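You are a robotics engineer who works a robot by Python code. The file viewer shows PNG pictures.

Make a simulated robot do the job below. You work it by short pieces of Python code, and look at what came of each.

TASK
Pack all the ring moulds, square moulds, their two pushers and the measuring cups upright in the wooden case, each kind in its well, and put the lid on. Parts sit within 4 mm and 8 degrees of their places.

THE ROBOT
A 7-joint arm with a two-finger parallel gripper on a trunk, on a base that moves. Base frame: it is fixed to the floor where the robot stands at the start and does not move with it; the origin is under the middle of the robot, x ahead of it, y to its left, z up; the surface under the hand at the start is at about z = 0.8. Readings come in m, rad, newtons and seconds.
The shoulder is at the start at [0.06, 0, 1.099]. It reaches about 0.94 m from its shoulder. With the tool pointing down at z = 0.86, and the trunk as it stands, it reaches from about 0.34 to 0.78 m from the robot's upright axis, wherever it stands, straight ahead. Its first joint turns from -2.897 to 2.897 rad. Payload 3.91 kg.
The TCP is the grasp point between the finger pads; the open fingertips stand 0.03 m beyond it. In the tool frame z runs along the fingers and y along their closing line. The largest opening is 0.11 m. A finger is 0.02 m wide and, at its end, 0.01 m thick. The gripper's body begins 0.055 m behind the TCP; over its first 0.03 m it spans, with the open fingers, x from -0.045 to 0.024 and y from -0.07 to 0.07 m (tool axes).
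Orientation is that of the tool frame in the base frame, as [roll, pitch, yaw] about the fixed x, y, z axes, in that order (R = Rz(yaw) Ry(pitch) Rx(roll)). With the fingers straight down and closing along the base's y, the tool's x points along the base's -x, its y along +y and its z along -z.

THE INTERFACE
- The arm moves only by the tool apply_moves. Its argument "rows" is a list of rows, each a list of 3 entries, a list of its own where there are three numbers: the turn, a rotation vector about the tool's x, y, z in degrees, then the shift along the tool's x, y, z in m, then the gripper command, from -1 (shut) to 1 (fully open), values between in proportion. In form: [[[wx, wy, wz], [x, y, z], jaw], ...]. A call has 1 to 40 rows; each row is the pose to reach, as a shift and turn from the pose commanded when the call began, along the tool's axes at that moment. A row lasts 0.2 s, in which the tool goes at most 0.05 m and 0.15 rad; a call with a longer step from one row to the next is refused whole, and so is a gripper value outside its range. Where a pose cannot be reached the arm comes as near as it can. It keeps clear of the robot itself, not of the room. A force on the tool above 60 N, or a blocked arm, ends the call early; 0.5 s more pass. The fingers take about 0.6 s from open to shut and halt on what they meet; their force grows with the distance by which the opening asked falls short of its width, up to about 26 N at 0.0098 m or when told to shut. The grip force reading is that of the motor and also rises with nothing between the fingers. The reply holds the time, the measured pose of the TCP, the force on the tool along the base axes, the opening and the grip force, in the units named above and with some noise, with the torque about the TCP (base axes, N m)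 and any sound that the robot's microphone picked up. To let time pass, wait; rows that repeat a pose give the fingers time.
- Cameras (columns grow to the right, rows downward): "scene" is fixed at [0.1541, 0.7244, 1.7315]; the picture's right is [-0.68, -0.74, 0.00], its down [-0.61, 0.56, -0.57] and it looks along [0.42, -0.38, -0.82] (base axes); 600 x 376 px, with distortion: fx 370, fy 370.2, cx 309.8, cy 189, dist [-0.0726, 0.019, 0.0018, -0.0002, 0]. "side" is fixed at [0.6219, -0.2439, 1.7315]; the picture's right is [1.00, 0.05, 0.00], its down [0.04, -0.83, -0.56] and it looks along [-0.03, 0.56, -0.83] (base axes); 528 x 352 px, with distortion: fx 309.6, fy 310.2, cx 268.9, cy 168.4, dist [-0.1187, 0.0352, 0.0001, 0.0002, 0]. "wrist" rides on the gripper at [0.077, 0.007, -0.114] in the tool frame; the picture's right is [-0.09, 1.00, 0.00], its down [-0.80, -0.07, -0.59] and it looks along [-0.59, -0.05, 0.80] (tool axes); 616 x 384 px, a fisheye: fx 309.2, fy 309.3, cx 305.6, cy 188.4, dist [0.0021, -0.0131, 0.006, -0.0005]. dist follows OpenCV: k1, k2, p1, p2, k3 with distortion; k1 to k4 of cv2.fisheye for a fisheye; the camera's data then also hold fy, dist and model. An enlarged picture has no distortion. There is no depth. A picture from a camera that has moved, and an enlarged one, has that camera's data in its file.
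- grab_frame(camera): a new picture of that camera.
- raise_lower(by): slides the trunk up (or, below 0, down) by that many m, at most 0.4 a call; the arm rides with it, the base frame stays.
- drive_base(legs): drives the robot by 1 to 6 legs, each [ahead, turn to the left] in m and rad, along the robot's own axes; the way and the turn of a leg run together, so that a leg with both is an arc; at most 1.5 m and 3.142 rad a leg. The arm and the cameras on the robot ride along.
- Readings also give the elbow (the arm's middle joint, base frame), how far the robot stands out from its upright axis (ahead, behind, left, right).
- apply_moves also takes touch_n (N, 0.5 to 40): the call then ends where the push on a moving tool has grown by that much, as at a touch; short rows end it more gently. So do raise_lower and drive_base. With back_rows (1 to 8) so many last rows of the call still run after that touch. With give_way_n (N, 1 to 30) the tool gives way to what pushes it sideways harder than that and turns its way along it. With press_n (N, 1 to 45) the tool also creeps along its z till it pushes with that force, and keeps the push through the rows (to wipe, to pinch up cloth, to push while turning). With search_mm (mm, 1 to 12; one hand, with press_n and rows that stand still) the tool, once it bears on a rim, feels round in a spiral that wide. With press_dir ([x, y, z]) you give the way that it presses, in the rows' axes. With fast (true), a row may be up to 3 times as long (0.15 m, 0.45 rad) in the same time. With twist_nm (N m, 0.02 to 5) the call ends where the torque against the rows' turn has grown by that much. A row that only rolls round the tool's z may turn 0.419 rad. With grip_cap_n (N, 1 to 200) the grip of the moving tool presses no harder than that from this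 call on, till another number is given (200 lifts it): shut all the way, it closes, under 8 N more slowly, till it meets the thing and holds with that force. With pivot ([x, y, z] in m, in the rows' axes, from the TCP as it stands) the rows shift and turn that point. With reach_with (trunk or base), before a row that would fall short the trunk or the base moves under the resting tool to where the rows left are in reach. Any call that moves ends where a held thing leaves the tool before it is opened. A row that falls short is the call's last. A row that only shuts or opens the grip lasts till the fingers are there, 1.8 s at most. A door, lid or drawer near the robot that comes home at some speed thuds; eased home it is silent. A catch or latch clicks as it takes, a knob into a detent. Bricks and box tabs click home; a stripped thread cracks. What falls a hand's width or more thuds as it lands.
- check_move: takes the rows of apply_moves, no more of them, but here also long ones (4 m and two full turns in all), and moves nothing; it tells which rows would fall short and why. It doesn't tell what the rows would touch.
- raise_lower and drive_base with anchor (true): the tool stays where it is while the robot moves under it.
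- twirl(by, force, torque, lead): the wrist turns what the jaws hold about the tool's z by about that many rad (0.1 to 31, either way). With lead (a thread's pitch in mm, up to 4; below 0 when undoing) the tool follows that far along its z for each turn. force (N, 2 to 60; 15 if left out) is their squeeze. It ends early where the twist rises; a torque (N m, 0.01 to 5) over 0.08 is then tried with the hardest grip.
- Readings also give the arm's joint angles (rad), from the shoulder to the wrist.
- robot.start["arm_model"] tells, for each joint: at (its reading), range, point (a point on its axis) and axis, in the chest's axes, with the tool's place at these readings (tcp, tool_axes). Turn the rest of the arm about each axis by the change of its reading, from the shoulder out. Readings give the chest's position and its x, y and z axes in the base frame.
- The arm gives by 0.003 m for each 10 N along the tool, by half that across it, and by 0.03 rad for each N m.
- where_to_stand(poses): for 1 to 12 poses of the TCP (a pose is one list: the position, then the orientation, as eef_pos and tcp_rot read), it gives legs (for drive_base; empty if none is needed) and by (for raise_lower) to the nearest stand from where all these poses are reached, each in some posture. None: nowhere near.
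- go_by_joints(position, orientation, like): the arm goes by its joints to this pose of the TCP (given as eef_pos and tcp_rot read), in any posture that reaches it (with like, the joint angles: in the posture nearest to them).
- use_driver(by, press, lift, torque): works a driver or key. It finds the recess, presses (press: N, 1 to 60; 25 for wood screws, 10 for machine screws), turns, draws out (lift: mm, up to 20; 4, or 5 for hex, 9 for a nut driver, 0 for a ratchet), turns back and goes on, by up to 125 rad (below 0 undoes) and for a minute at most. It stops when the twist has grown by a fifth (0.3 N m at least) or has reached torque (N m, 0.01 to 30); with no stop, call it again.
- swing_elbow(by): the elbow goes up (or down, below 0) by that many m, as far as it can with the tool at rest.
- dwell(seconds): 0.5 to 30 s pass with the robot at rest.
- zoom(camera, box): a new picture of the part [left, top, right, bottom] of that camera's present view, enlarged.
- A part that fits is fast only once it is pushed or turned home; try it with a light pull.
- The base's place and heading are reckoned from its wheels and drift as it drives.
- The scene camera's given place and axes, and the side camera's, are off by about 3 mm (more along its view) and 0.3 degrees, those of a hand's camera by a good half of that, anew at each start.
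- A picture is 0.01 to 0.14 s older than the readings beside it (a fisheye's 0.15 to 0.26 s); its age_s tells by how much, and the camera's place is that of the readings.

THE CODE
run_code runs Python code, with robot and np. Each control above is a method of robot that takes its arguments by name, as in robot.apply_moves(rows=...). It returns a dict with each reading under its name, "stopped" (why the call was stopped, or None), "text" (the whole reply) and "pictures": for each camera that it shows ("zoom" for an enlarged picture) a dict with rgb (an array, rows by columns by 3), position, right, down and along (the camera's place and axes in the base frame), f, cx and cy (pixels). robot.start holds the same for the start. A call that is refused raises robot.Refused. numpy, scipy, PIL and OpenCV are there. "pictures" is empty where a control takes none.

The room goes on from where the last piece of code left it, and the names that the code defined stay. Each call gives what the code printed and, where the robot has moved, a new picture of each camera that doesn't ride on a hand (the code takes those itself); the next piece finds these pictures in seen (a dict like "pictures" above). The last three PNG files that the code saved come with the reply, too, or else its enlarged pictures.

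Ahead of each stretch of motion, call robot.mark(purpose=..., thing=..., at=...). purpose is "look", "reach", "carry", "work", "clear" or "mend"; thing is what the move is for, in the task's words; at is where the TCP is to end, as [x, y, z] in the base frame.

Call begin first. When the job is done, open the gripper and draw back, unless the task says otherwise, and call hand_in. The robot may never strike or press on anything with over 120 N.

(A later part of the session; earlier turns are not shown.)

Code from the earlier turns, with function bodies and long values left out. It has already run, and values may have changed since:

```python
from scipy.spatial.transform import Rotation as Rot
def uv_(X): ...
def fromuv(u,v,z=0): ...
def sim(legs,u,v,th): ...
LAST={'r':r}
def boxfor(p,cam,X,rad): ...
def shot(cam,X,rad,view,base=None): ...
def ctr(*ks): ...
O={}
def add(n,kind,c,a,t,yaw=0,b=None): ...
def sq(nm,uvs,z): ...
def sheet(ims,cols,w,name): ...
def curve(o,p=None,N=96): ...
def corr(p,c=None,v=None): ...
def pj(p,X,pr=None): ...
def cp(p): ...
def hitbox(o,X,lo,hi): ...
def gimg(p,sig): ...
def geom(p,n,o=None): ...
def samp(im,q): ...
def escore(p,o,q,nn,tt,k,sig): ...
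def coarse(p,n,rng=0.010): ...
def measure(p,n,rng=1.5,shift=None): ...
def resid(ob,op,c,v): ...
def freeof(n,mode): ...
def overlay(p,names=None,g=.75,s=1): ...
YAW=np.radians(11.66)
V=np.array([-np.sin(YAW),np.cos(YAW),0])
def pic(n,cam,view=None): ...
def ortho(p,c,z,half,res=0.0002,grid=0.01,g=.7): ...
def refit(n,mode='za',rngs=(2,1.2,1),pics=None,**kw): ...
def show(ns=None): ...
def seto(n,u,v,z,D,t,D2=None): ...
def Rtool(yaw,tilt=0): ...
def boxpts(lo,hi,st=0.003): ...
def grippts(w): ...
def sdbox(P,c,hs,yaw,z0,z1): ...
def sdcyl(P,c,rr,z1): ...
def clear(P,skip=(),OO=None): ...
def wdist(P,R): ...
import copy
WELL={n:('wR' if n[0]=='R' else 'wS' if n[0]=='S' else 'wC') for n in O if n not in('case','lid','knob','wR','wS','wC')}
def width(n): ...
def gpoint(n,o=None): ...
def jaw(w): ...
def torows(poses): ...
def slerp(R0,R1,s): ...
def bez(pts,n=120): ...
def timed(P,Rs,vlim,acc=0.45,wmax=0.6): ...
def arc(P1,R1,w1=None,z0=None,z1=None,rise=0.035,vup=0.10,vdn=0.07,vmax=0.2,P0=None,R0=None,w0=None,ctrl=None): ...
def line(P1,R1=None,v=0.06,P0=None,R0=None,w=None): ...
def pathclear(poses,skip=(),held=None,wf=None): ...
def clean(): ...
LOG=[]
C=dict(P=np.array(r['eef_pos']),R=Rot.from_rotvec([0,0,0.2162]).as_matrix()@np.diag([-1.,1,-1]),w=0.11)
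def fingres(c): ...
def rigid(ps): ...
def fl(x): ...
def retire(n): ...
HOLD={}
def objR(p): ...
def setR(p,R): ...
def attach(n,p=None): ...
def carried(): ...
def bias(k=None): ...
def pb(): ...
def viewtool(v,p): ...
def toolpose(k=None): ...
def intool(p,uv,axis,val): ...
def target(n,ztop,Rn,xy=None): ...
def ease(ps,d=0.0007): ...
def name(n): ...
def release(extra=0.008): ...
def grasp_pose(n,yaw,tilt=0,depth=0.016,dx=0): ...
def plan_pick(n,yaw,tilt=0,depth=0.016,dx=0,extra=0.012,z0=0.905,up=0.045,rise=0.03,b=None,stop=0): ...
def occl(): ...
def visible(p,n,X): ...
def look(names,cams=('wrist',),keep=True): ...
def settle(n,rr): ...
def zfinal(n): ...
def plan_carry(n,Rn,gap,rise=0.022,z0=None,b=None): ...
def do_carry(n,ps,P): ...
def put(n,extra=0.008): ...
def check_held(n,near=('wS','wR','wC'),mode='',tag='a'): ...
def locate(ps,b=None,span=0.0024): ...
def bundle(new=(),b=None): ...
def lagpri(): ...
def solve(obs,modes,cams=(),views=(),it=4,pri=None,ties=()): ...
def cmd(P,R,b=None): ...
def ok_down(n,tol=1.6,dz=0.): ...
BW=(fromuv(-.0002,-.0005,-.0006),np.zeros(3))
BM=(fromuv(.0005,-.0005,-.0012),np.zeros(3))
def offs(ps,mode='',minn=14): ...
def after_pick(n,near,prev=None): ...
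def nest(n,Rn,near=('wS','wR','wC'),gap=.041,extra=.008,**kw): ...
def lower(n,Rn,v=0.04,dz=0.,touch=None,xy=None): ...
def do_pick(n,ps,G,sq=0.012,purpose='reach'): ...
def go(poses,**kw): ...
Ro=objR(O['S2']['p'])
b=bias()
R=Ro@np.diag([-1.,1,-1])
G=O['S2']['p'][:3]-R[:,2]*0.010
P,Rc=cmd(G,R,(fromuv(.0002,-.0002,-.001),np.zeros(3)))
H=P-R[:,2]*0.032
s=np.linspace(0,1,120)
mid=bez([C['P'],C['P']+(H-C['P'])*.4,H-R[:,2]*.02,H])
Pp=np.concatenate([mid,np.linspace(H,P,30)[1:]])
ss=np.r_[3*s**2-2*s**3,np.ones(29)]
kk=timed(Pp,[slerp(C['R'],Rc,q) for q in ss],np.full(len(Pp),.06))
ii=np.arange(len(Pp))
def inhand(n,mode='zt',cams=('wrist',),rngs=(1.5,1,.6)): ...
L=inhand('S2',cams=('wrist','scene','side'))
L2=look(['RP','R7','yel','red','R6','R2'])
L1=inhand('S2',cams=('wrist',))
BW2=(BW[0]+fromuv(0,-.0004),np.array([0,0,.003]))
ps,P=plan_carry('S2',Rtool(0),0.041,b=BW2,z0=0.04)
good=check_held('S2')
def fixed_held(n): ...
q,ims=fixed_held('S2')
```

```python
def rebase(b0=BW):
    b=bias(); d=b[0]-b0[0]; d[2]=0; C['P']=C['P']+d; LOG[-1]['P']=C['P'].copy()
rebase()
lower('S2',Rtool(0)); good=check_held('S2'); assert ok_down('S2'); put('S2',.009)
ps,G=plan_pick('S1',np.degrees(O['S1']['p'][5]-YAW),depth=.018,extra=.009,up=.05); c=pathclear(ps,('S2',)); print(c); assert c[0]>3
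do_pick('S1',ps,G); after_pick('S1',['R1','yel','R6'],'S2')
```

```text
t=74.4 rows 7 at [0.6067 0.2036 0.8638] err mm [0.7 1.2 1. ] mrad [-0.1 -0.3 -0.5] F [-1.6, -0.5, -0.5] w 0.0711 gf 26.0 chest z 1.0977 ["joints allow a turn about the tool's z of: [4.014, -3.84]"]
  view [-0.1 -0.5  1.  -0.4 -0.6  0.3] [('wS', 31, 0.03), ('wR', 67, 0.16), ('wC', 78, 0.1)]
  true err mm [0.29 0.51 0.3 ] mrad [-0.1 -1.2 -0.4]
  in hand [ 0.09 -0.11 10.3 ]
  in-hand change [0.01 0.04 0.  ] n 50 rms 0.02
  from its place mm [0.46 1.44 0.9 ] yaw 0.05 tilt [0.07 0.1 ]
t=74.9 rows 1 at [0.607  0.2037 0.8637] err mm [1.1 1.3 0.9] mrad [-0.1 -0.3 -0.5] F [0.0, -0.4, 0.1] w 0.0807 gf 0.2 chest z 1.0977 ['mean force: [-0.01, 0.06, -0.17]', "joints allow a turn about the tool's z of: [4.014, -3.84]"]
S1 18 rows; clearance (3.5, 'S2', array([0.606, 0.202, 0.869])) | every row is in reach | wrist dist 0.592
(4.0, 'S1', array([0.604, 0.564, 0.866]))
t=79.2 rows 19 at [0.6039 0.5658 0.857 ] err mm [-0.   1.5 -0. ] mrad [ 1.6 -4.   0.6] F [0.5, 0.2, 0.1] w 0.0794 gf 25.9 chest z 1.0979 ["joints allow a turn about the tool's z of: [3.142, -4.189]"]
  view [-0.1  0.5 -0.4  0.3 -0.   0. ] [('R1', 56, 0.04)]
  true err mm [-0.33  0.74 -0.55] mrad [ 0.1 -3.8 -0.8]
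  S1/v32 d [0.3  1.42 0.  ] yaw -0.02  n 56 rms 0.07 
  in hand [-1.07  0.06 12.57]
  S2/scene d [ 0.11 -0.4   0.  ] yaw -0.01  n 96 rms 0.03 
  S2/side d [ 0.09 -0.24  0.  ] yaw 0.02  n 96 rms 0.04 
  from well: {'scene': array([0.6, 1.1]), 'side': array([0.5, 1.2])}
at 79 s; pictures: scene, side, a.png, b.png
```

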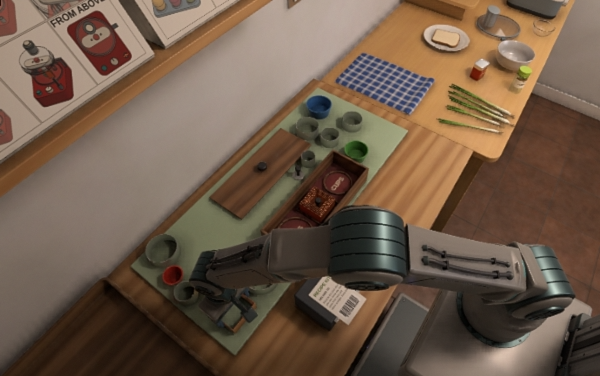

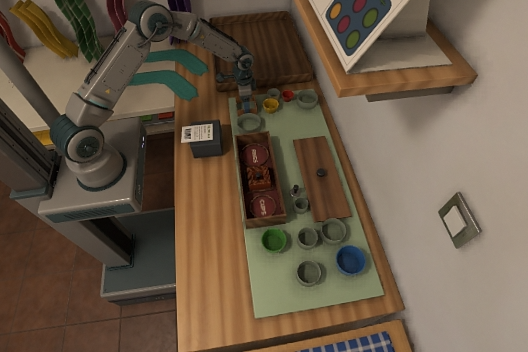

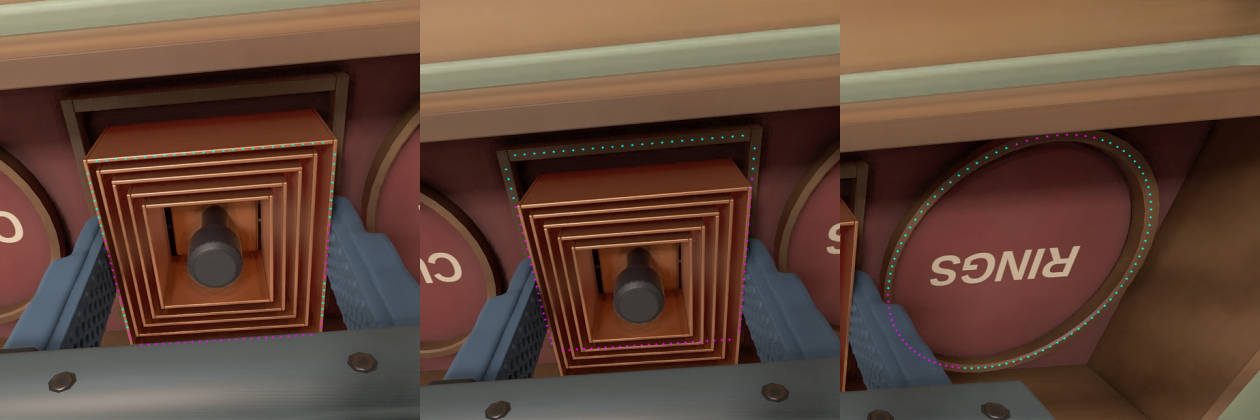

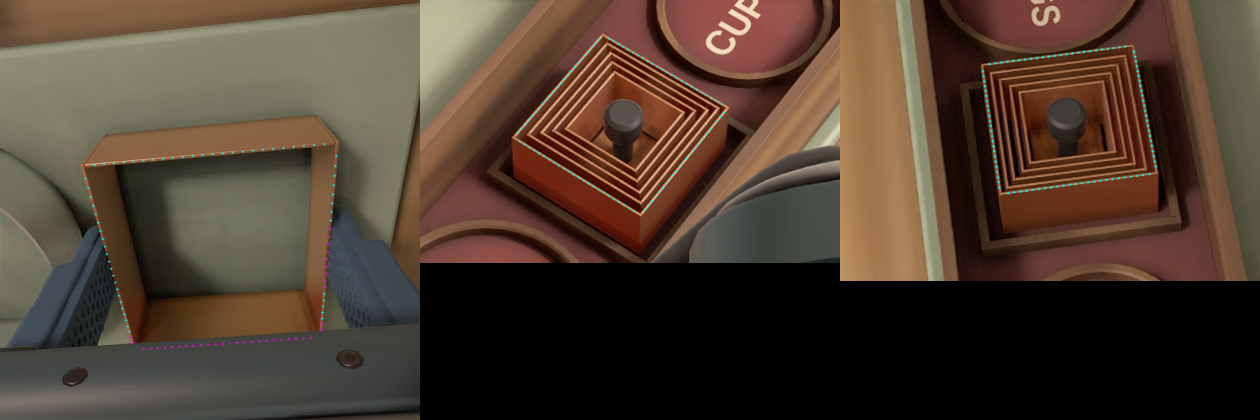

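```python
C['P']=C['P']+.0008*V; LOG[-1]['P']=C['P'].copy()
def lower(n,Rn,v=0.04,dz=0.,touch=None,xy=None,k=0.7):
    P,R=target(n,zfinal(n)+dz,Rn,xy); b=bias(); b=(k*b[0]+(1-k)*BW[0],b[1]*k); b[0][2]=-.0006
    Pc,Rc=cmd(P+0.0001*V,R,b)
    ps=line(Pc,Rc,v=v); z0=C['P'][2]; out=[]
    for q in ps:
        s=min(1,(z0-q[0][2])/0.006); out.append((np.r_[C['P'][:2]+s*(Pc[:2]-C['P'][:2]),q[0][2]],slerp(C['R'],Rc,s),q[2]))
    return go(ease(out,0.0005),**({'touch_n':touch} if touch else {}))
ps,P=plan_carry('S1',Rtool(0),0.041,b=BW); do_carry('S1',ps,P); good=check_held('S1'); print(good); q,ims=fixed_held('S1'); clean()
```

```text
S1 17 rows; hand (10.0, 'R1', array([0.604, 0.565, 0.863])) part (18.1, 'case', array([0.606, 0.204, 0.888])) | every row is in reach
t=82.8 rows 17 at [0.6066 0.2022 0.9068] err mm [1.8 0.4 0.7] mrad [1.5 1.8 1.3] F [-0.4, 0.1, -1.4] w 0.0794 gf 26.1 chest z 1.096 ["joints allow a turn about the tool's z of: [4.014, -3.84]"]
  view [-0.2  0.3  3.5  0.1 -0.1  1.5] [('wS', 44, 0.04), ('wR', 66, 0.08), ('wC', 59, 0.12)]
  true err mm [ 0.52 -0.65  3.73] mrad [ 4.8  0.2 -0.2]
  in hand [-1.02 -0.13 12.57]
  in-hand change [ 0.04 -0.19 -0.  ] n 48 rms 0.06
  from its place mm [ 0.67 -0.26 45.34] yaw -0.06 tilt [0.27 0.07]
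True
  fixed cams: from its place [ 0.89 -0.72 40.97] +- [0.12 0.18 4.29 0.28] [(29, 0.04), (38, 0.04)]
at 83 s; pictures: scene, side, a.png
```

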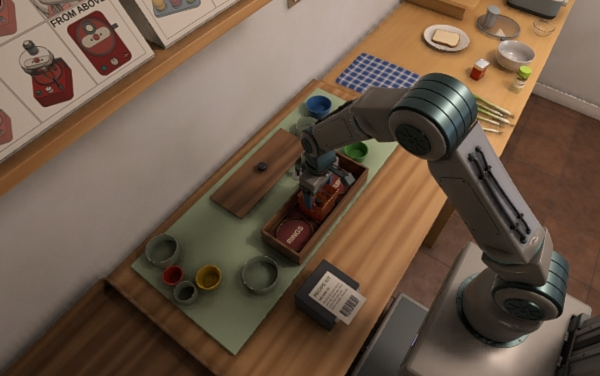

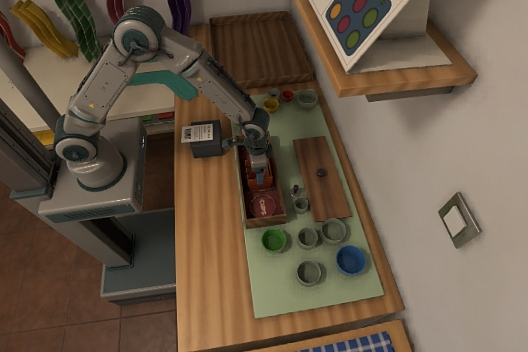

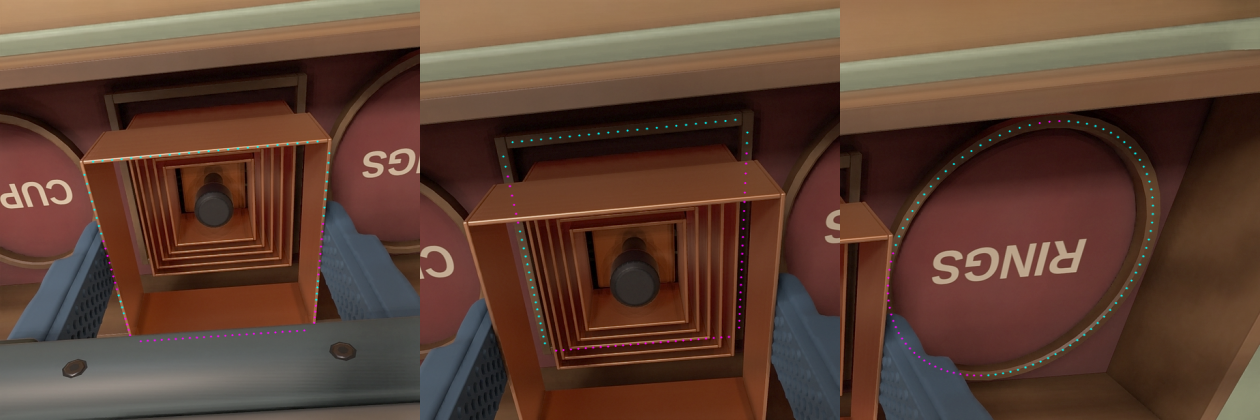

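```python
lower('S1',Rtool(0),v=.035); good=check_held('S1'); q,ims=fixed_held('S1'); assert ok_down('S1') and abs(q[2]-zfinal('S1'))<.0015; put('S1',.009); clean()
```

```text
t=84.6 rows 8 at [0.6046 0.2023 0.8661] err mm [0.3 0.1 1. ] mrad [-2.4 -4.1  0.3] F [-0.3, -0.4, -0.8] w 0.0794 gf 26.1 chest z 1.096 ["joints allow a turn about the tool's z of: [4.014, -3.84]"]
  view [-0.4 -0.4  2.8  0.9  0.2 -0.6] [('wS', 26, 0.04), ('wR', 62, 0.12), ('wC', 65, 0.11)]
  true err mm [ 0.35 -0.48  2.29] mrad [ 0.9 -2.7 -0.6]
  in hand [-1.07 -0.11 12.57]
  in-hand change [-0.05  0.02  0.  ] n 48 rms 0.04
  from its place mm [0.11 0.2  2.89] yaw -0.03 tilt [-0.1  -0.19]
  fixed cams: from its place [0.04 0.01 0.07] +- [0.12 0.18 4.47 0.29] [(27, 0.04), (35, 0.04)]
t=85.3 rows 1 at [0.6047 0.2024 0.8659] err mm [0.4 0.2 0.8] mrad [-0.4 -4.1  2.3] F [1.2, -0.2, 0.9] w 0.0885 gf 0.2 chest z 1.096 ['mean force: [-0.17, -0.11, -0.02]', "joints allow a turn about the tool's z of: [4.014, -3.84]"]
at 85 s; pictures: scene, side, a.png
```

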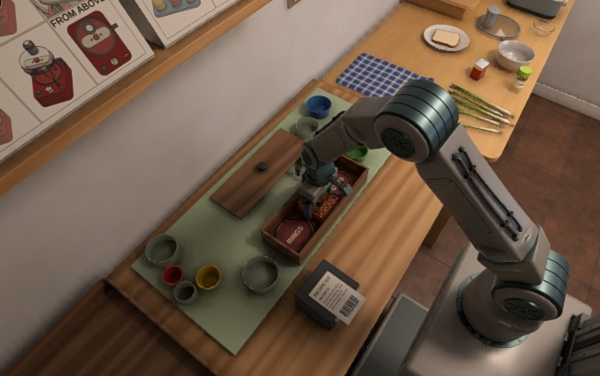

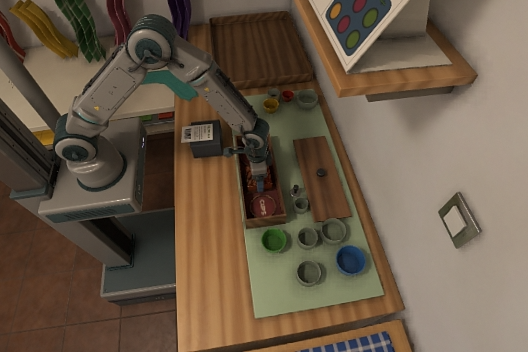

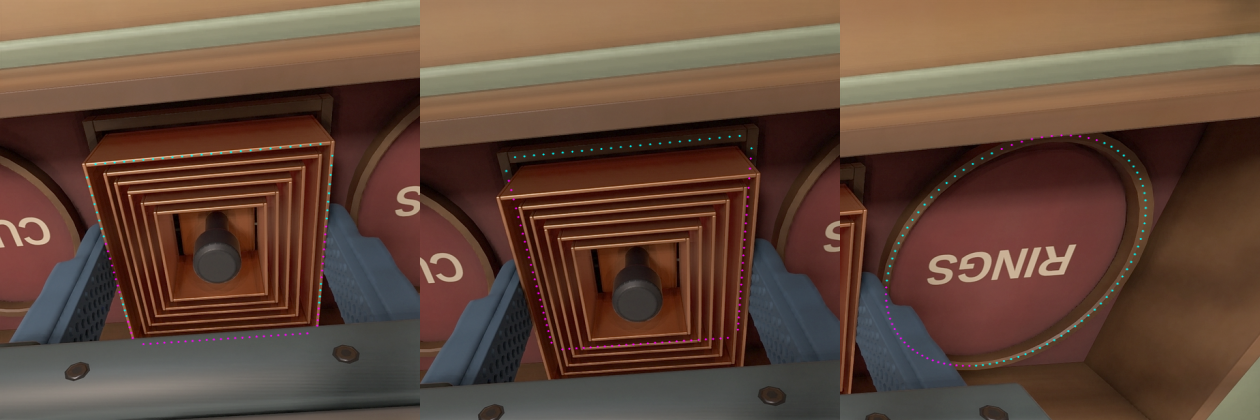

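```python
show(['blue','green','yel','red','R3','R4','R5','wC','case'])
def evalgrasp(n,yaw,tilt,depth,place=False,extra=None,dz=0.008,dx=0):
    OO=copy.deepcopy({k:v for k,v in O.items() if not v.get('gone')})
    if place: OO[n]['p'][:2]=O[WELL[n]]['p'][:2]; OO[n]['p'][2]+=dz
    R=Rtool(yaw,tilt); G=OO[n]['p'][:3]+R[:,0]*dx-R[:,2]*(0.03-depth); w=min(.11,width(n)+(extra or (.006 if place else .012)))
    c=min((clear(grippts(w)@R.T+G+[0,0,z],(n,),OO)[0] for z in (0,.015,.03)))
    return '%s %.1f'%(c[1],c[0])+('' if place else ' /%.0f'%(1000*wdist(G,R)))
for tilt in (28,30):
  for depth in (.010,.014):
    print(tilt,depth,'pick',[(y,evalgrasp('blue',y,tilt,depth)) for y in (-35,-30,-25,-20)])
    print('    place',[(y,evalgrasp('blue',y,tilt,depth,True)) for y in (-40,-35,-30,-25,-20)])
```

```text
blue  [ 0.8315 -0.1295  0.8491] D 87.9   
green [ 0.6191 -0.0304  0.845 ] D 75.9   
yel   [0.7046 0.5436 0.841 ] D 64.0   
red   [0.7848 0.5935 0.8371] D 51.9   
R3    [ 0.8084 -0.0274  0.8439] D 76.1   
R4    [ 0.7029 -0.1423  0.844 ] D 68.0   
R5    [ 0.7241 -0.0369  0.844 ] D 60.0   
wC    [0.6053 0.0972 0.8244] D 86.3   
case  [0.6054 0.2032 0.8709] D 128.1 x 344.4 yaw -0.15 
28 0.01 pick [(-35, 'mat 26.6 /718'), (-30, 'R3 22.1 /717'), (-25, 'R3 18.2 /717'), (-20, 'R3 15.4 /718')]
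    place [(-40, 'case 2.3'), (-35, 'case 5.5'), (-30, 'case 3.8'), (-25, 'case 2.5'), (-20, 'case 1.7')]
28 0.014 pick [(-35, 'mat 23.1 /720'), (-30, 'R3 21.8 /720'), (-25, 'R3 17.2 /720'), (-20, 'R3 13.5 /721')]
    place [(-40, 'case 2.3'), (-35, 'case 4.4'), (-30, 'case 2.8'), (-25, 'case 0.9'), (-20, 'case -0.3')]
30 0.01 pick [(-35, 'R3 26.3 /712'), (-30, 'R3 21.6 /711'), (-25, 'R3 17.6 /711'), (-20, 'R3 14.7 /712')]
    place [(-40, 'case 1.7'), (-35, 'case 5.0'), (-30, 'case 3.7'), (-25, 'case 2.5'), (-20, 'case 1.7')]
30 0.014 pick [(-35, 'mat 23.0 /714'), (-30, 'R3 21.4 /713'), (-25, 'R3 16.8 /713'), (-20, 'R3 13.0 /714')]
    place [(-40, 'case 1.7'), (-35, 'case 4.2'), (-30, 'case 2.7'), (-25, 'case 1.1'), (-20, 'case -0.2')]
at 85 s; pictures: none, as the robot has not moved
```

```python
ps,G=plan_pick('blue',-35,29,depth=.012,extra=.014,up=.05,rise=.04); c=pathclear(ps,('S1',)); print(c); assert c[0]>3
do_pick('blue',ps,G)
retire('blue'); L2=look(['R3','R4','R5','lid']); bundle(L2,BM); pb()
L=inhand('blue',cams=('wrist',)); HOLD['src']='blue_m%d'%len(LOG); show(['blue',HOLD['src']]); im0=overlay(L[0])
sheet([im0],1,616,'a'); clean()
```

```text
blue 19 rows; clearance (3.6, 'S1', array([0.604, 0.202, 0.871])) | every row is in reach | wrist dist 0.716
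(6.9, 'blue', array([ 0.824, -0.124,  0.875]))
t=89.8 rows 20 at [ 0.8249 -0.1236  0.8666] err mm [1.  0.4 0.6] mrad [-1.2 -2.6  1.1] F [-0.9, 0.4, 0.7] w 0.0866 gf 25.7 chest z 1.0953 ["joints allow a turn about the tool's z of: [3.142, -3.316]"]
  view [ 1.1  0.7 -1.1 -0.8 -0.4  1. ] [('R3', 96, 0.03), ('R4', 75, 0.06)]
  true err mm [ 0.66  0.13 -0.68] mrad [ 0.  -3.2 -0.2]
  fit [('v36', 89, 0.02)]
  in hand [ 0.47  0.06 17.91]
  axis in hand [-0.488 -0.001 -0.873]
blue  [ 0.8313 -0.1285  0.8495] D 87.9   tilt [ 0.2 -0. ]
blue_m36 [ 0.8308 -0.1295  0.8494] D 87.8
at 90 s; pictures: scene, side, a.png
```

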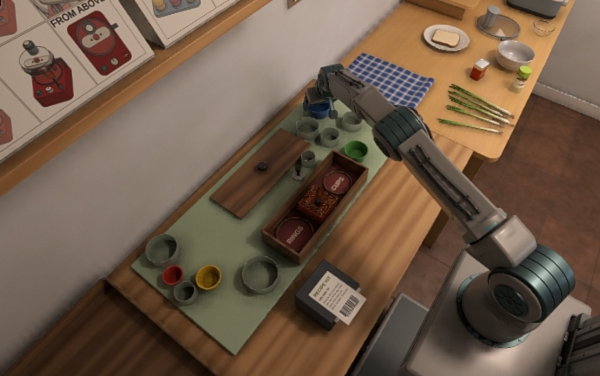

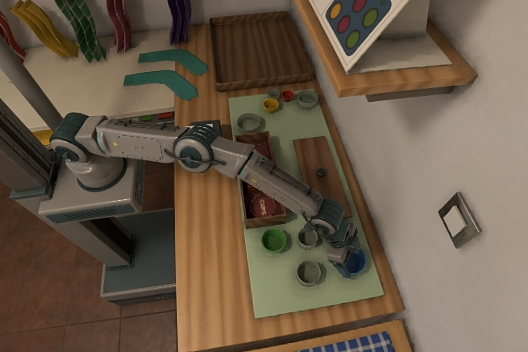

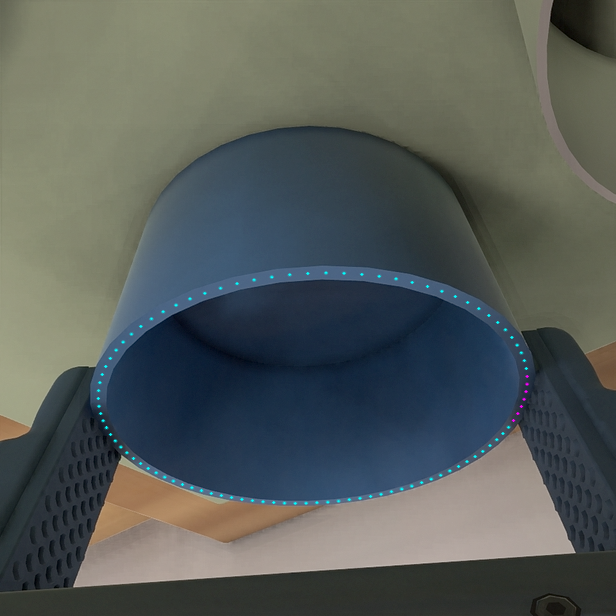

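```python
P,R=target('blue',zfinal('blue'),Rtool(-35,29)); robot.mark(purpose='carry',thing=name('blue'),at=fl(P))
go(ease(line(C['P']+[0,0,.02],v=.04)))
L2=look(['R3','R4']); bundle(L2,BM); pb()
L=inhand('blue',cams=('wrist',)); show(['blue']); sheet([overlay(L[0])],1,616,'a'); clean()
```

```text
t=90.9 rows 4 at [ 0.8239 -0.122   0.8876] err mm [0.1 1.9 1.6] mrad [-0.5 -3.1  1.5] F [0.5, -0.1, -0.5] w 0.0866 gf 25.9 chest z 1.0953 ["joints allow a turn about the tool's z of: [3.142, -3.316]"]
  view [-1.  -0.6 -1.7  0.1 -0.   0.3] [('R3', 74, 0.03), ('R4', 96, 0.02)]
  true err mm [ 0.37  1.01 -2.31] mrad [ 0.7 -2.4  1.2]
  fit [('v37', 90, 0.02)]
  in hand [ 0.47 -0.02 17.76]
  axis in hand [-0.488 -0.001 -0.873]
blue  [ 0.8309 -0.1277  0.868 ] D 87.9   tilt [0.2 0.1]
at 91 s; pictures: scene, side, a.png
```

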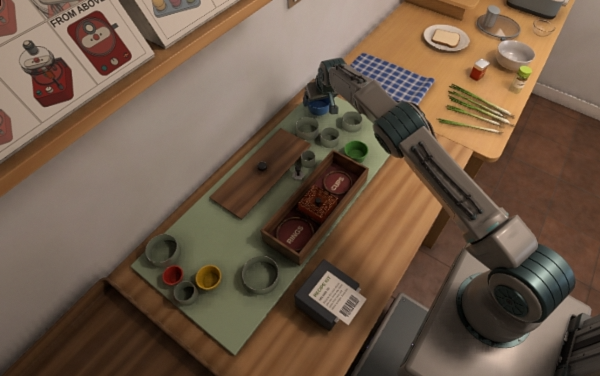

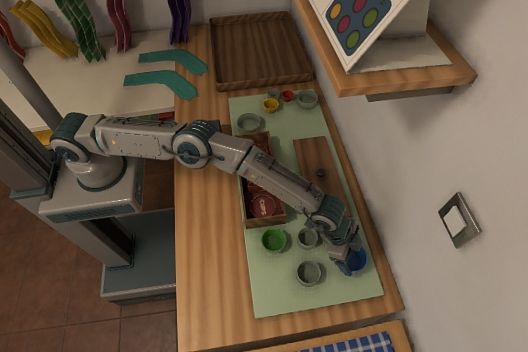

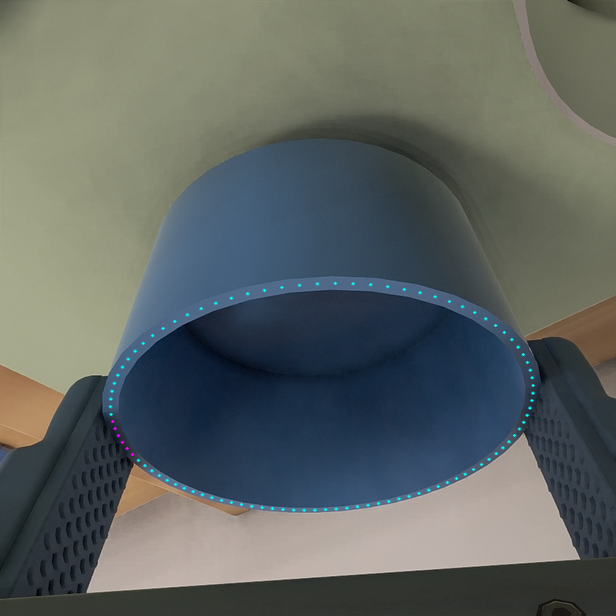

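```python
Rn=Rtool(-35,29); ps,P=plan_carry('blue',Rn,0.035,b=BW,z0=.04); do_carry('blue',ps,P)
good=check_held('blue',near=('wC','S1','R5','R7','green','R4'),mode='zt'); print(good); q,ims=fixed_held('blue'); sheet(ims,2,500,'b'); clean()
```

```text
blue 15 rows; hand (19.1, 'case', array([0.599, 0.103, 0.909])) part (12.3, 'case', array([0.615, 0.087, 0.903])) | every row is in reach
t=94.0 rows 15 at [0.5992 0.1018 0.9098] err mm [ 0.7 -0.8  1. ] mrad [ 2.4 -0.5  1.5] F [-0.3, -1.0, -0.4] w 0.0866 gf 26.1 chest z 1.0953 ["joints allow a turn about the tool's z of: [4.189, -5.061]"]
  view [-0.4  0.6  2.1 -0.9 -0.4  1.1] [('wC', 25, 0.13), ('S1', 87, 0.06), ('R5', 54, 0.03), ('R7', 21, 0.01), ('green', 32, 0.04)]
  true err mm [0.21 0.5  1.3 ] mrad [ 2.3 -0.7  0.1]
  in hand [ 0.51 -0.05 17.77]
  in-hand change [ 0.04 -0.03  0.01] n 93 rms 0.02
  from its place mm [ 0.41  1.07 36.82] yaw -11.47 tilt [ 0.12 -0.02]
True
  fixed cams: from its place [ 0.14 -0.21 35.59] +- [0.15 2.3  4.18] [(0, -1.0), (49, 0.03)]
at 94 s; pictures: scene, side, a.png, b.png
```

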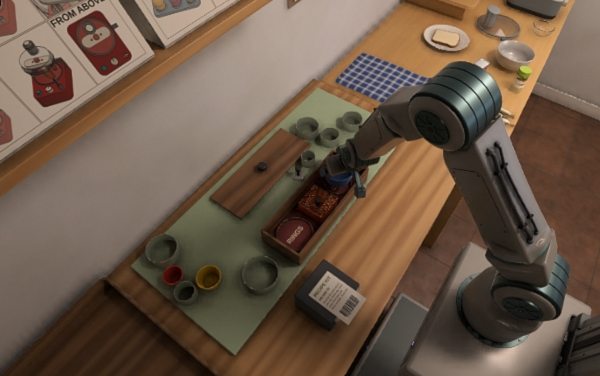

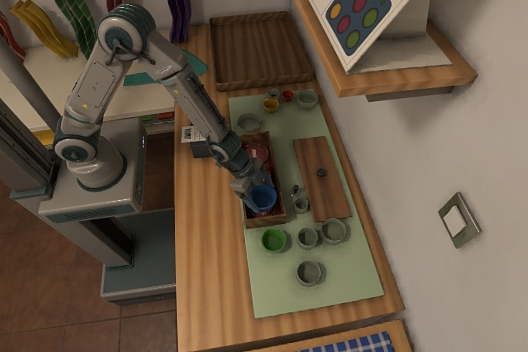

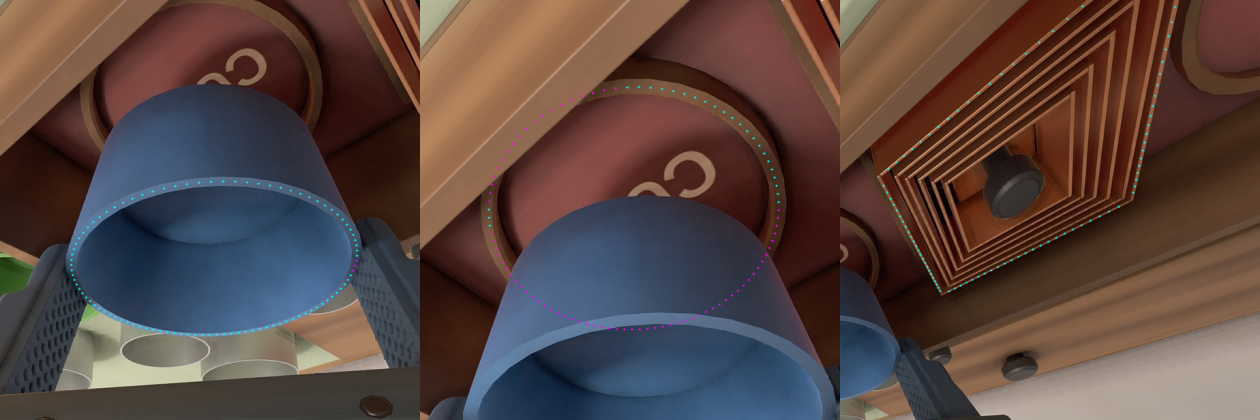

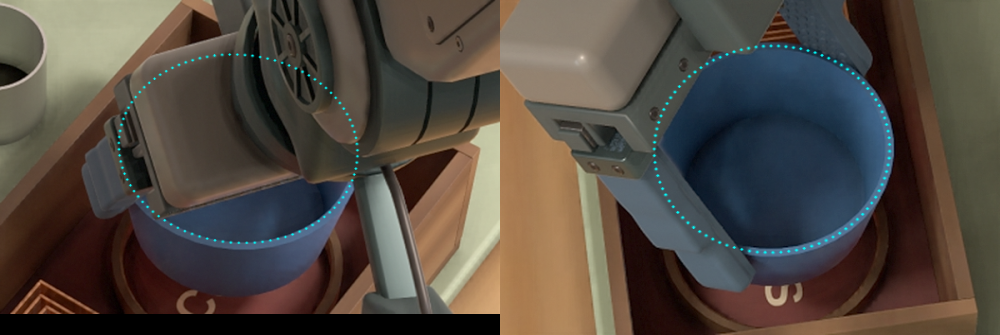

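```python
lower('blue',Rn,v=.035,k=.6); good=check_held('blue',near=('wC','S1','R5','R7','green','R4'),mode='zt'); assert ok_down('blue'); put('blue',.007)
L=look(['blue'],('side',),keep=False); offs(L)
print([(y,evalgrasp('green',y,0,.005,extra=.012)) for y in (-60,-55,-50,-45,-40)])
print([(y,evalgrasp('yel',y,0,.005,extra=.012)) for y in (-45,-30,-15,0,15,30,45)])
print([(y,evalgrasp('red',y,12,.005,extra=.012)) for y in (0,10,20,30,40)]); clean()
```

```text
t=95.6 rows 7 at [0.599  0.1009 0.8749] err mm [ 0.7 -1.1  1. ] mrad [-0.  -1.1  2.1] F [-0.7, -0.5, -0.5] w 0.0866 gf 25.7 chest z 1.0953 ["joints allow a turn about the tool's z of: [4.887, -5.585]"]
  view [-0.9  0.   0.4  0.1 -0.3  0.2] [('S1', 96, 0.05)]
  true err mm [-0.01  0.13  0.53] mrad [ 1.7 -1.   2.6]
  in hand [ 0.54 -0.09 17.64]
  in-hand change [ 0.03 -0.04 -0.13] n 92 rms 0.02
  from its place mm [-0.12  0.21  1.09] yaw -11.34 tilt [ 0.   -0.06]
t=96.4 rows 1 at [0.5991 0.1009 0.8747] err mm [ 0.8 -1.1  0.8] mrad [1.8 0.  3.6] F [0.2, 0.4, -0.2] w 0.0934 gf 0.0 chest z 1.0953 ['mean force: [-0.11, 0.2, 0.29]', "joints allow a turn about the tool's z of: [4.887, -5.585]"]
  blue/side d [-0.33 -0.16  0.  ] yaw 0.00  n 79 rms 0.06 
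[(-60, 'case 21.7 /587'), (-55, 'case 17.7 /587'), (-50, 'case 14.0 /587'), (-45, 'case 10.7 /587'), (-40, 'case 7.8 /587')]
[(-45, 'R6 -3.8 /669'), (-30, 'R6 -8.1 /669'), (-15, 'R6 -8.0 /669'), (0, 'R6 -7.3 /669'), (15, 'R6 2.1 /669'), (30, 'R6 14.3 /669'), (45, 'R6 24.6 /669')]
[(0, 'mat 21.7 /721'), (10, 'R2 17.7 /717'), (20, 'R2 10.7 /715'), (30, 'R2 4.8 /715'), (40, 'R6 -0.4 /716')]
at 96 s; pictures: scene, side, a.png
```

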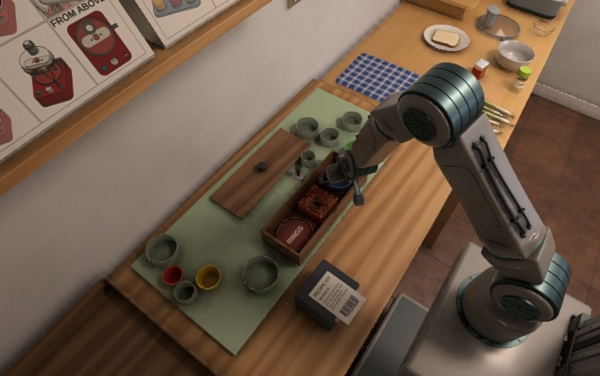

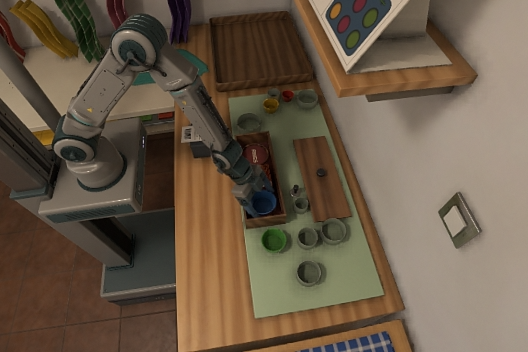

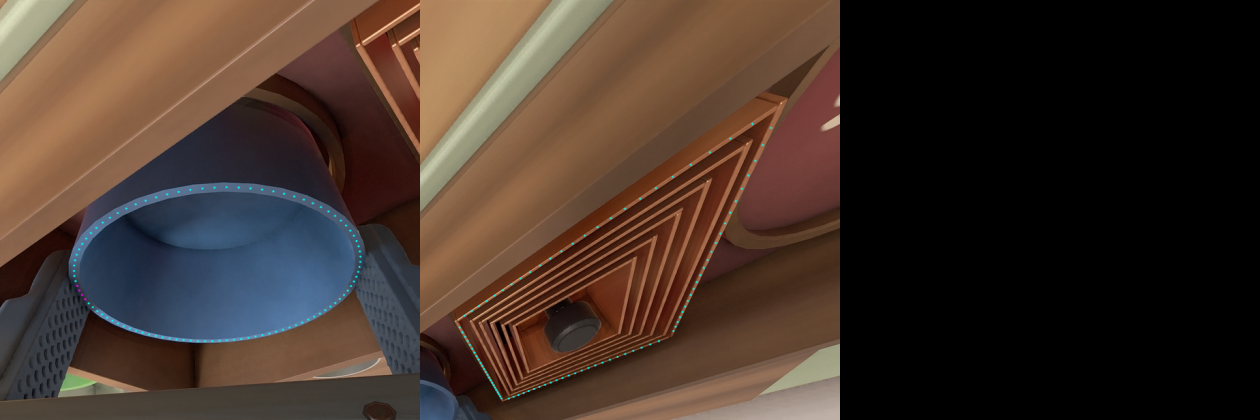

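```python
BM=(fromuv(.0003,0,-.0007),np.zeros(3)); BW=(fromuv(.0001,-.0002,-.0006),np.zeros(3))
ps,G=plan_pick('green',-45,0,depth=.0048,extra=.012,z0=.912,up=.035,rise=.03); c=pathclear(ps,('blue',)); print(c); assert c[0]>3
do_pick('green',ps,G,sq=.008)
def after_pick2(n,near,prev=None):
    retire(n); L2=look(near); bundle(L2,BM); pb(); src=n+'_m%d'%len(LOG); O[n]['p'][:]=O[src]['p']
    L=inhand(n); HOLD['src']=src; show([n,src]); ims=[overlay(L[0])]
    if prev:
        L3=look([prev],('scene','side'),keep=False); rr=offs(L3,minn=70); settle(prev,rr); ims+=[overlay(p) for p in L3]
        print('  from well:',{k[1]:(1000*uv_(np.r_[v[:2]-O[WELL[prev]]['p'][:2],0]))[:2].round(1) for k,v in rr.items()})
    sheet(ims,3,420,'b'); clean()
    assert abs(LAST['r']['grip_width']-width(n))<.004 and LAST['r']['grasp_force']>5
after_pick2('green',['R4','R5','R3','case'],'blue')
```

```text
green 13 rows; clearance (2.8, 'blue', array([0.598, 0.102, 0.879])) | every row is in reach | wrist dist 0.587
(5.4, 'case', array([0.598, 0.102, 0.879]))
t=99.7 rows 14 at [ 0.6196 -0.0297  0.8719] err mm [1.1 0.6 0.5] mrad [ 1.9 -7.5  5.3] F [0.2, -0.1, 0.0] w 0.074 gf 17.5 chest z 1.0952 ["joints allow a turn about the tool's z of: [3.491, -4.014]"]
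  view [ 0.8  0.6  0.  -0.  -0.1 -0.1] [('case', 35, 0.17)]
  true err mm [ 0.43 -0.65 -0.15] mrad [ 3.7 -5.8  0.6]
  fit [('v41', 88, 0.03)]
  in hand [ 1.02 -0.08 25.04]
  axis in hand [-0.001  0.007 -1.   ]
green [ 0.6183 -0.0302  0.8463] D 75.9   tilt [-0. -0.]
green_m41 [ 0.6186 -0.0303  0.8456] D 75.9   
  blue/scene d [-0.34 -0.15  0.  ] yaw 0.00  n 96 rms 0.06 
  blue/side d [-1.04  0.62  0.  ] yaw 0.00  n 55 rms 0.22 POOR
  from well: {'scene': array([-0.3,  0. ])}
at 100 s; pictures: scene, side, b.png
```

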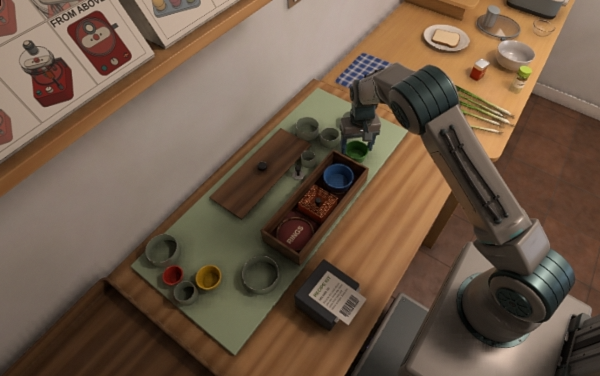

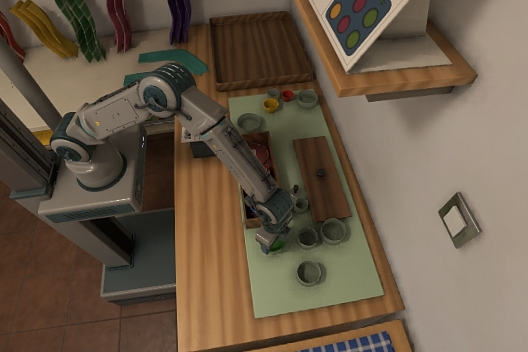

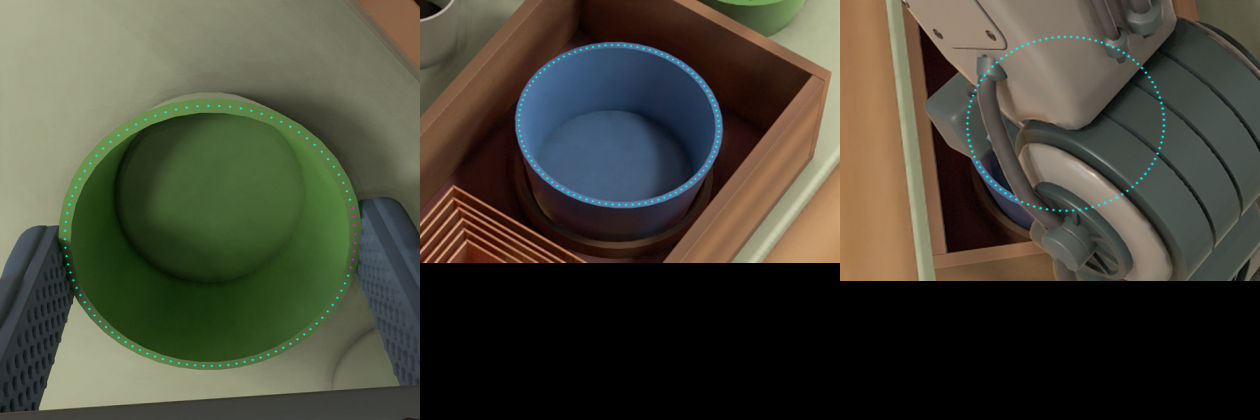

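```python
def zfinal(n):
    if n in('green','yel','red'):
        Ro=HOLD['R']; up=Ro[:,2]; tips=np.array([[x,y,.03] for x in(-.01,.01) for y in(-width(n)/2-.005,width(n)/2+.005)])
        return O['blue']['p'][2]+0.0012-((tips-HOLD['P'])@up).min()
    return O[HOLD['src']]['p'][2]+0.008
MAT=O['R1']['p'][2]-.035
Rn=Rtool(-45); print(zfinal('green'),O['blue']['p'][2])
ps,P=plan_carry('green',Rn,0.016,b=BW); do_carry('green',ps,P)
good=check_held('green',near=('S1','blue','wR','R7','RP'),mode='zt'); print(good); q,ims=fixed_held('green'); sheet(ims,2,500,'b'); clean()
```

```text
0.8640981976991229 0.8576387115347711
green 13 rows; hand (15.7, 'case', array([ 0.618, -0.03 ,  0.877])) part (19.2, 'case', array([ 0.617, -0.019,  0.903])) | every row is in reach
t=102.6 rows 13 at [0.6055 0.0968 0.9061] err mm [0.  0.1 0.4] mrad [-2.4 -2.   5.3] F [-0.1, 0.2, 0.0] w 0.074 gf 18.1 chest z 1.0951 ["joints allow a turn about the tool's z of: [3.316, -4.363]"]
  view [ 0.1 -0.2  0.9  0.1  0.1  0.1] [('S1', 74, 0.03), ('blue', 45, 0.04), ('RP', 25, 0.11)]
  true err mm [ 0.06 -0.2   1.12] mrad [-3.5  0.1  4.4]
  in hand [ 1.03 -0.04 24.96]
  in-hand change [ 0.01  0.05 -0.09] n 88 rms 0.03
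  from its place mm [-0.04 -0.06 17.71] yaw -11.28 tilt [-0.19 -0.01]
True
  fixed cams: from its place [ 0.46  0.27 15.96] +- [0.13 0.15 0.19] [(36, 0.02), (26, 0.03)]
at 103 s; pictures: scene, side, a.png, b.png
```

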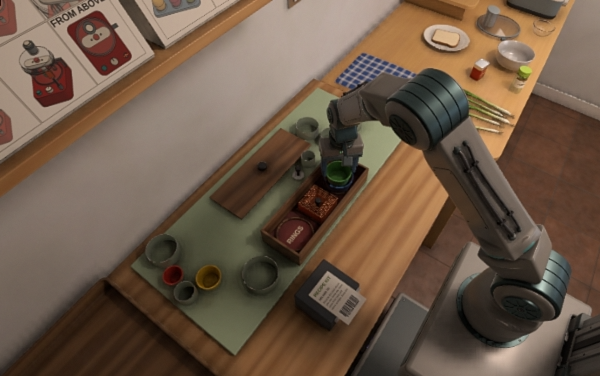

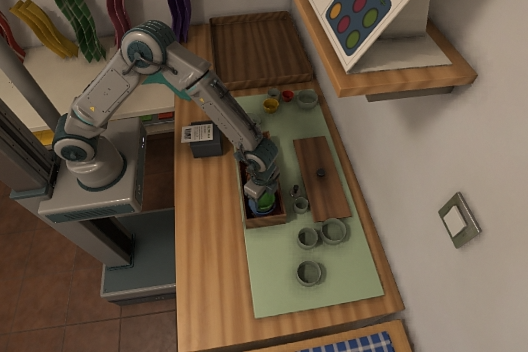

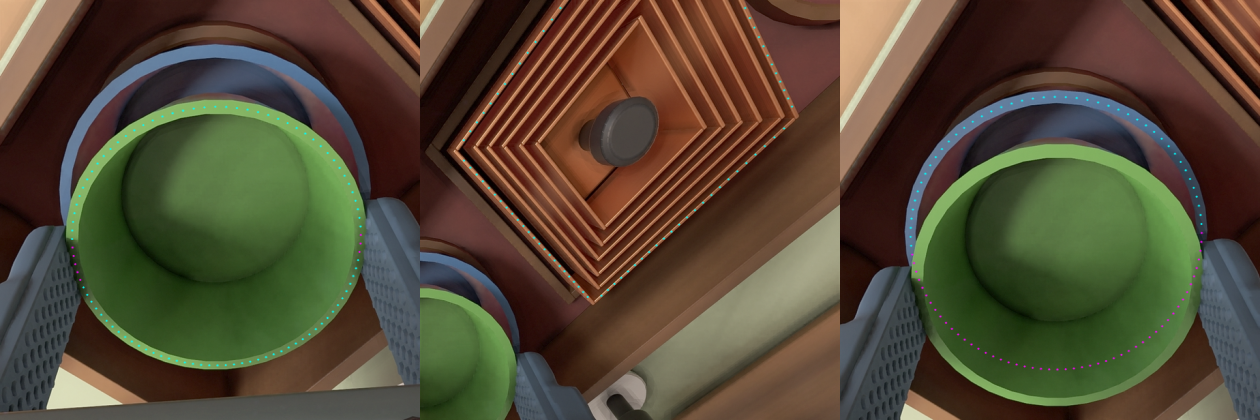

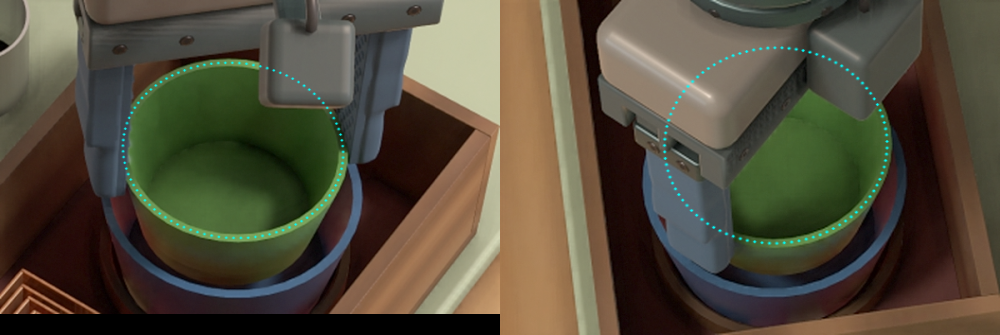

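```python
def put_cup(n,zrest):
    release(.007); O[n]['p'][2]=zrest; O[n]['p'][6:]=0; O[n]['mode']=''
    L=look([n],keep=False); print(refit(n,'z',(2,1.2,.8),pics=L)); d=O[n]['p'][:3]-np.r_[O['wC']['p'][:2],O['blue']['p'][2]]; print('  rests at',(1000*uv_(d)).round(2)); sheet([overlay(p) for p in L],1,500,'b'); clean()
lower('green',Rn,v=.03); good=check_held('green',near=('S1','blue','wR','RP'),mode='zt'); assert ok_down('green')
put_cup('green',O['blue']['p'][2]-.001)
```

```text
t=103.4 rows 4 at [0.606  0.0972 0.8908] err mm [0.5 0.5 1. ] mrad [-1.9 -7.2 -2.6] F [0.0, 0.8, -0.1] w 0.074 gf 17.4 chest z 1.0951 ["joints allow a turn about the tool's z of: [3.316, -4.363]"]
  view [-0.6  0.2  0.9  0.1  0.  -0.4] [('S1', 74, 0.03), ('blue', 42, 0.05), ('RP', 24, 0.09)]
  true err mm [ 0.81 -0.41  1.42] mrad [ 0.4 -6.3 -2.3]
  in hand [ 1.06 -0.1  24.98]
  in-hand change [ 0.03 -0.07  0.02] n 90 rms 0.03
  from its place mm [ 0.84 -0.02  2.03] yaw -11.84 tilt [ 0.27 -0.3 ]
t=104.2 rows 1 at [0.6055 0.0971 0.8906] err mm [0.1 0.4 0.8] mrad [-1.9 -4.4 -0.6] F [1.1, 0.5, 1.6] w 0.0809 gf 0.1 chest z 1.0951 ['mean force: [0.3, 0.32, 2.01]', "joints allow a turn about the tool's z of: [3.316, -4.363]"]
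[('v44', 96, 0.03)]
  rests at [ 1.29 -0.78 -0.1 ]
at 104 s; pictures: scene, side, a.png, b.png
```

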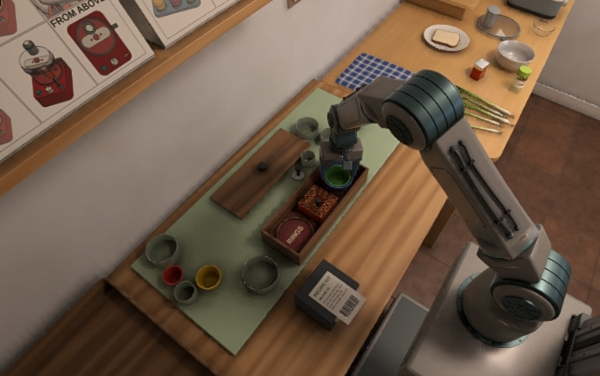

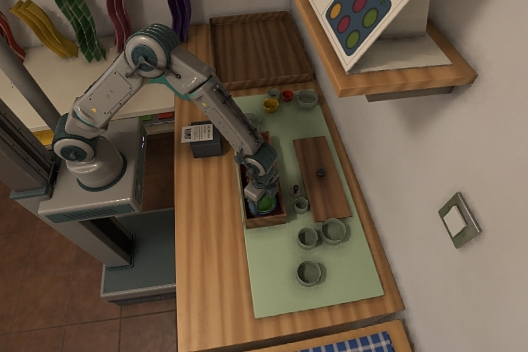

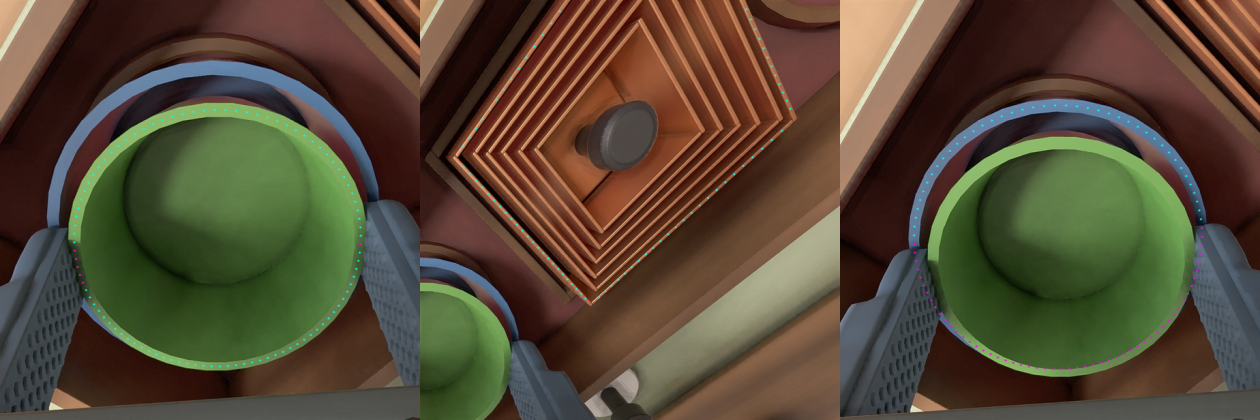

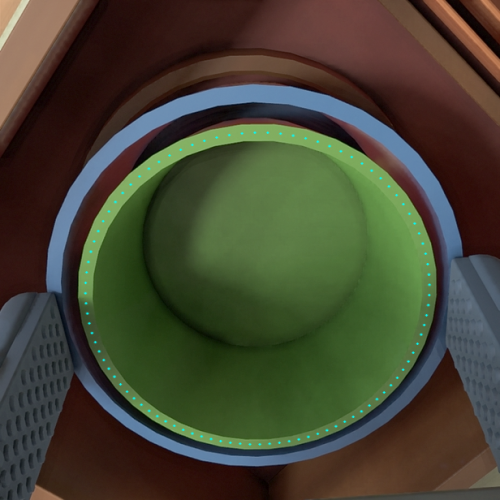

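```python
O['green']['p'][2]=O['blue']['p'][2]-.001
ps,G=plan_pick('yel',35,0,depth=.005,extra=.012,z0=.908,up=.035,rise=.04); c=pathclear(ps,('blue','green')); print(c); assert c[0]>3
do_pick('yel',ps,G,sq=.008)
after_pick2('yel',['R6','red','R1','R2'])
L3=look(['green','blue'],('scene','side'),keep=False)
for n in('green','blue'):
    pp=[p for p in L3 if p['objs'][0]==n]; print(refit(n,'z',(1.5,1,.7),pics=pp)); print(n,(1000*uv_(O[n]['p'][:3]-np.r_[O['wC']['p'][:2],O['wC']['p'][2]])).round(2))
sheet([overlay(p) for p in L3],2,500,'a'); clean()
```

```text
yel 20 rows; clearance (5.8, 'yel', array([0.704, 0.544, 0.868])) | every row is in reach | wrist dist 0.669
(5.8, 'yel', array([0.704, 0.544, 0.868]))
t=108.9 rows 21 at [0.7039 0.5432 0.8667] err mm [ 0.  -0.3 -0.6] mrad [ 1.6 -5.   3.2] F [-0.5, -0.1, 0.2] w 0.0622 gf 15.4 chest z 1.0978 ["joints allow a turn about the tool's z of: [3.665, -3.142]"]
  view [ 0.7 -0.  -0.1  0.1 -0.1  0.4] [('R1', 39, 0.05)]
  true err mm [-0.64  0.63  0.1 ] mrad [ 1.8 -5.7  2.7]
  fit [('v45', 88, 0.02)]
  in hand [-0.33 -0.08 25.14]
  axis in hand [-0.002 -0.002 -1.   ]
yel   [0.7037 0.5443 0.8423] D 64.0   tilt [ 0.2 -0.2]
yel_m45 [0.7041 0.5435 0.8416] D 64.0   
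[('scene', 96, 0.04), ('side', 96, 0.03)]
green [ 1.17  0.48 32.72]
[('scene', 96, 0.06), ('side', 96, 0.04)]
blue [ 0.35  0.81 32.71]
at 109 s; pictures: scene, side, b.png, a.png
```

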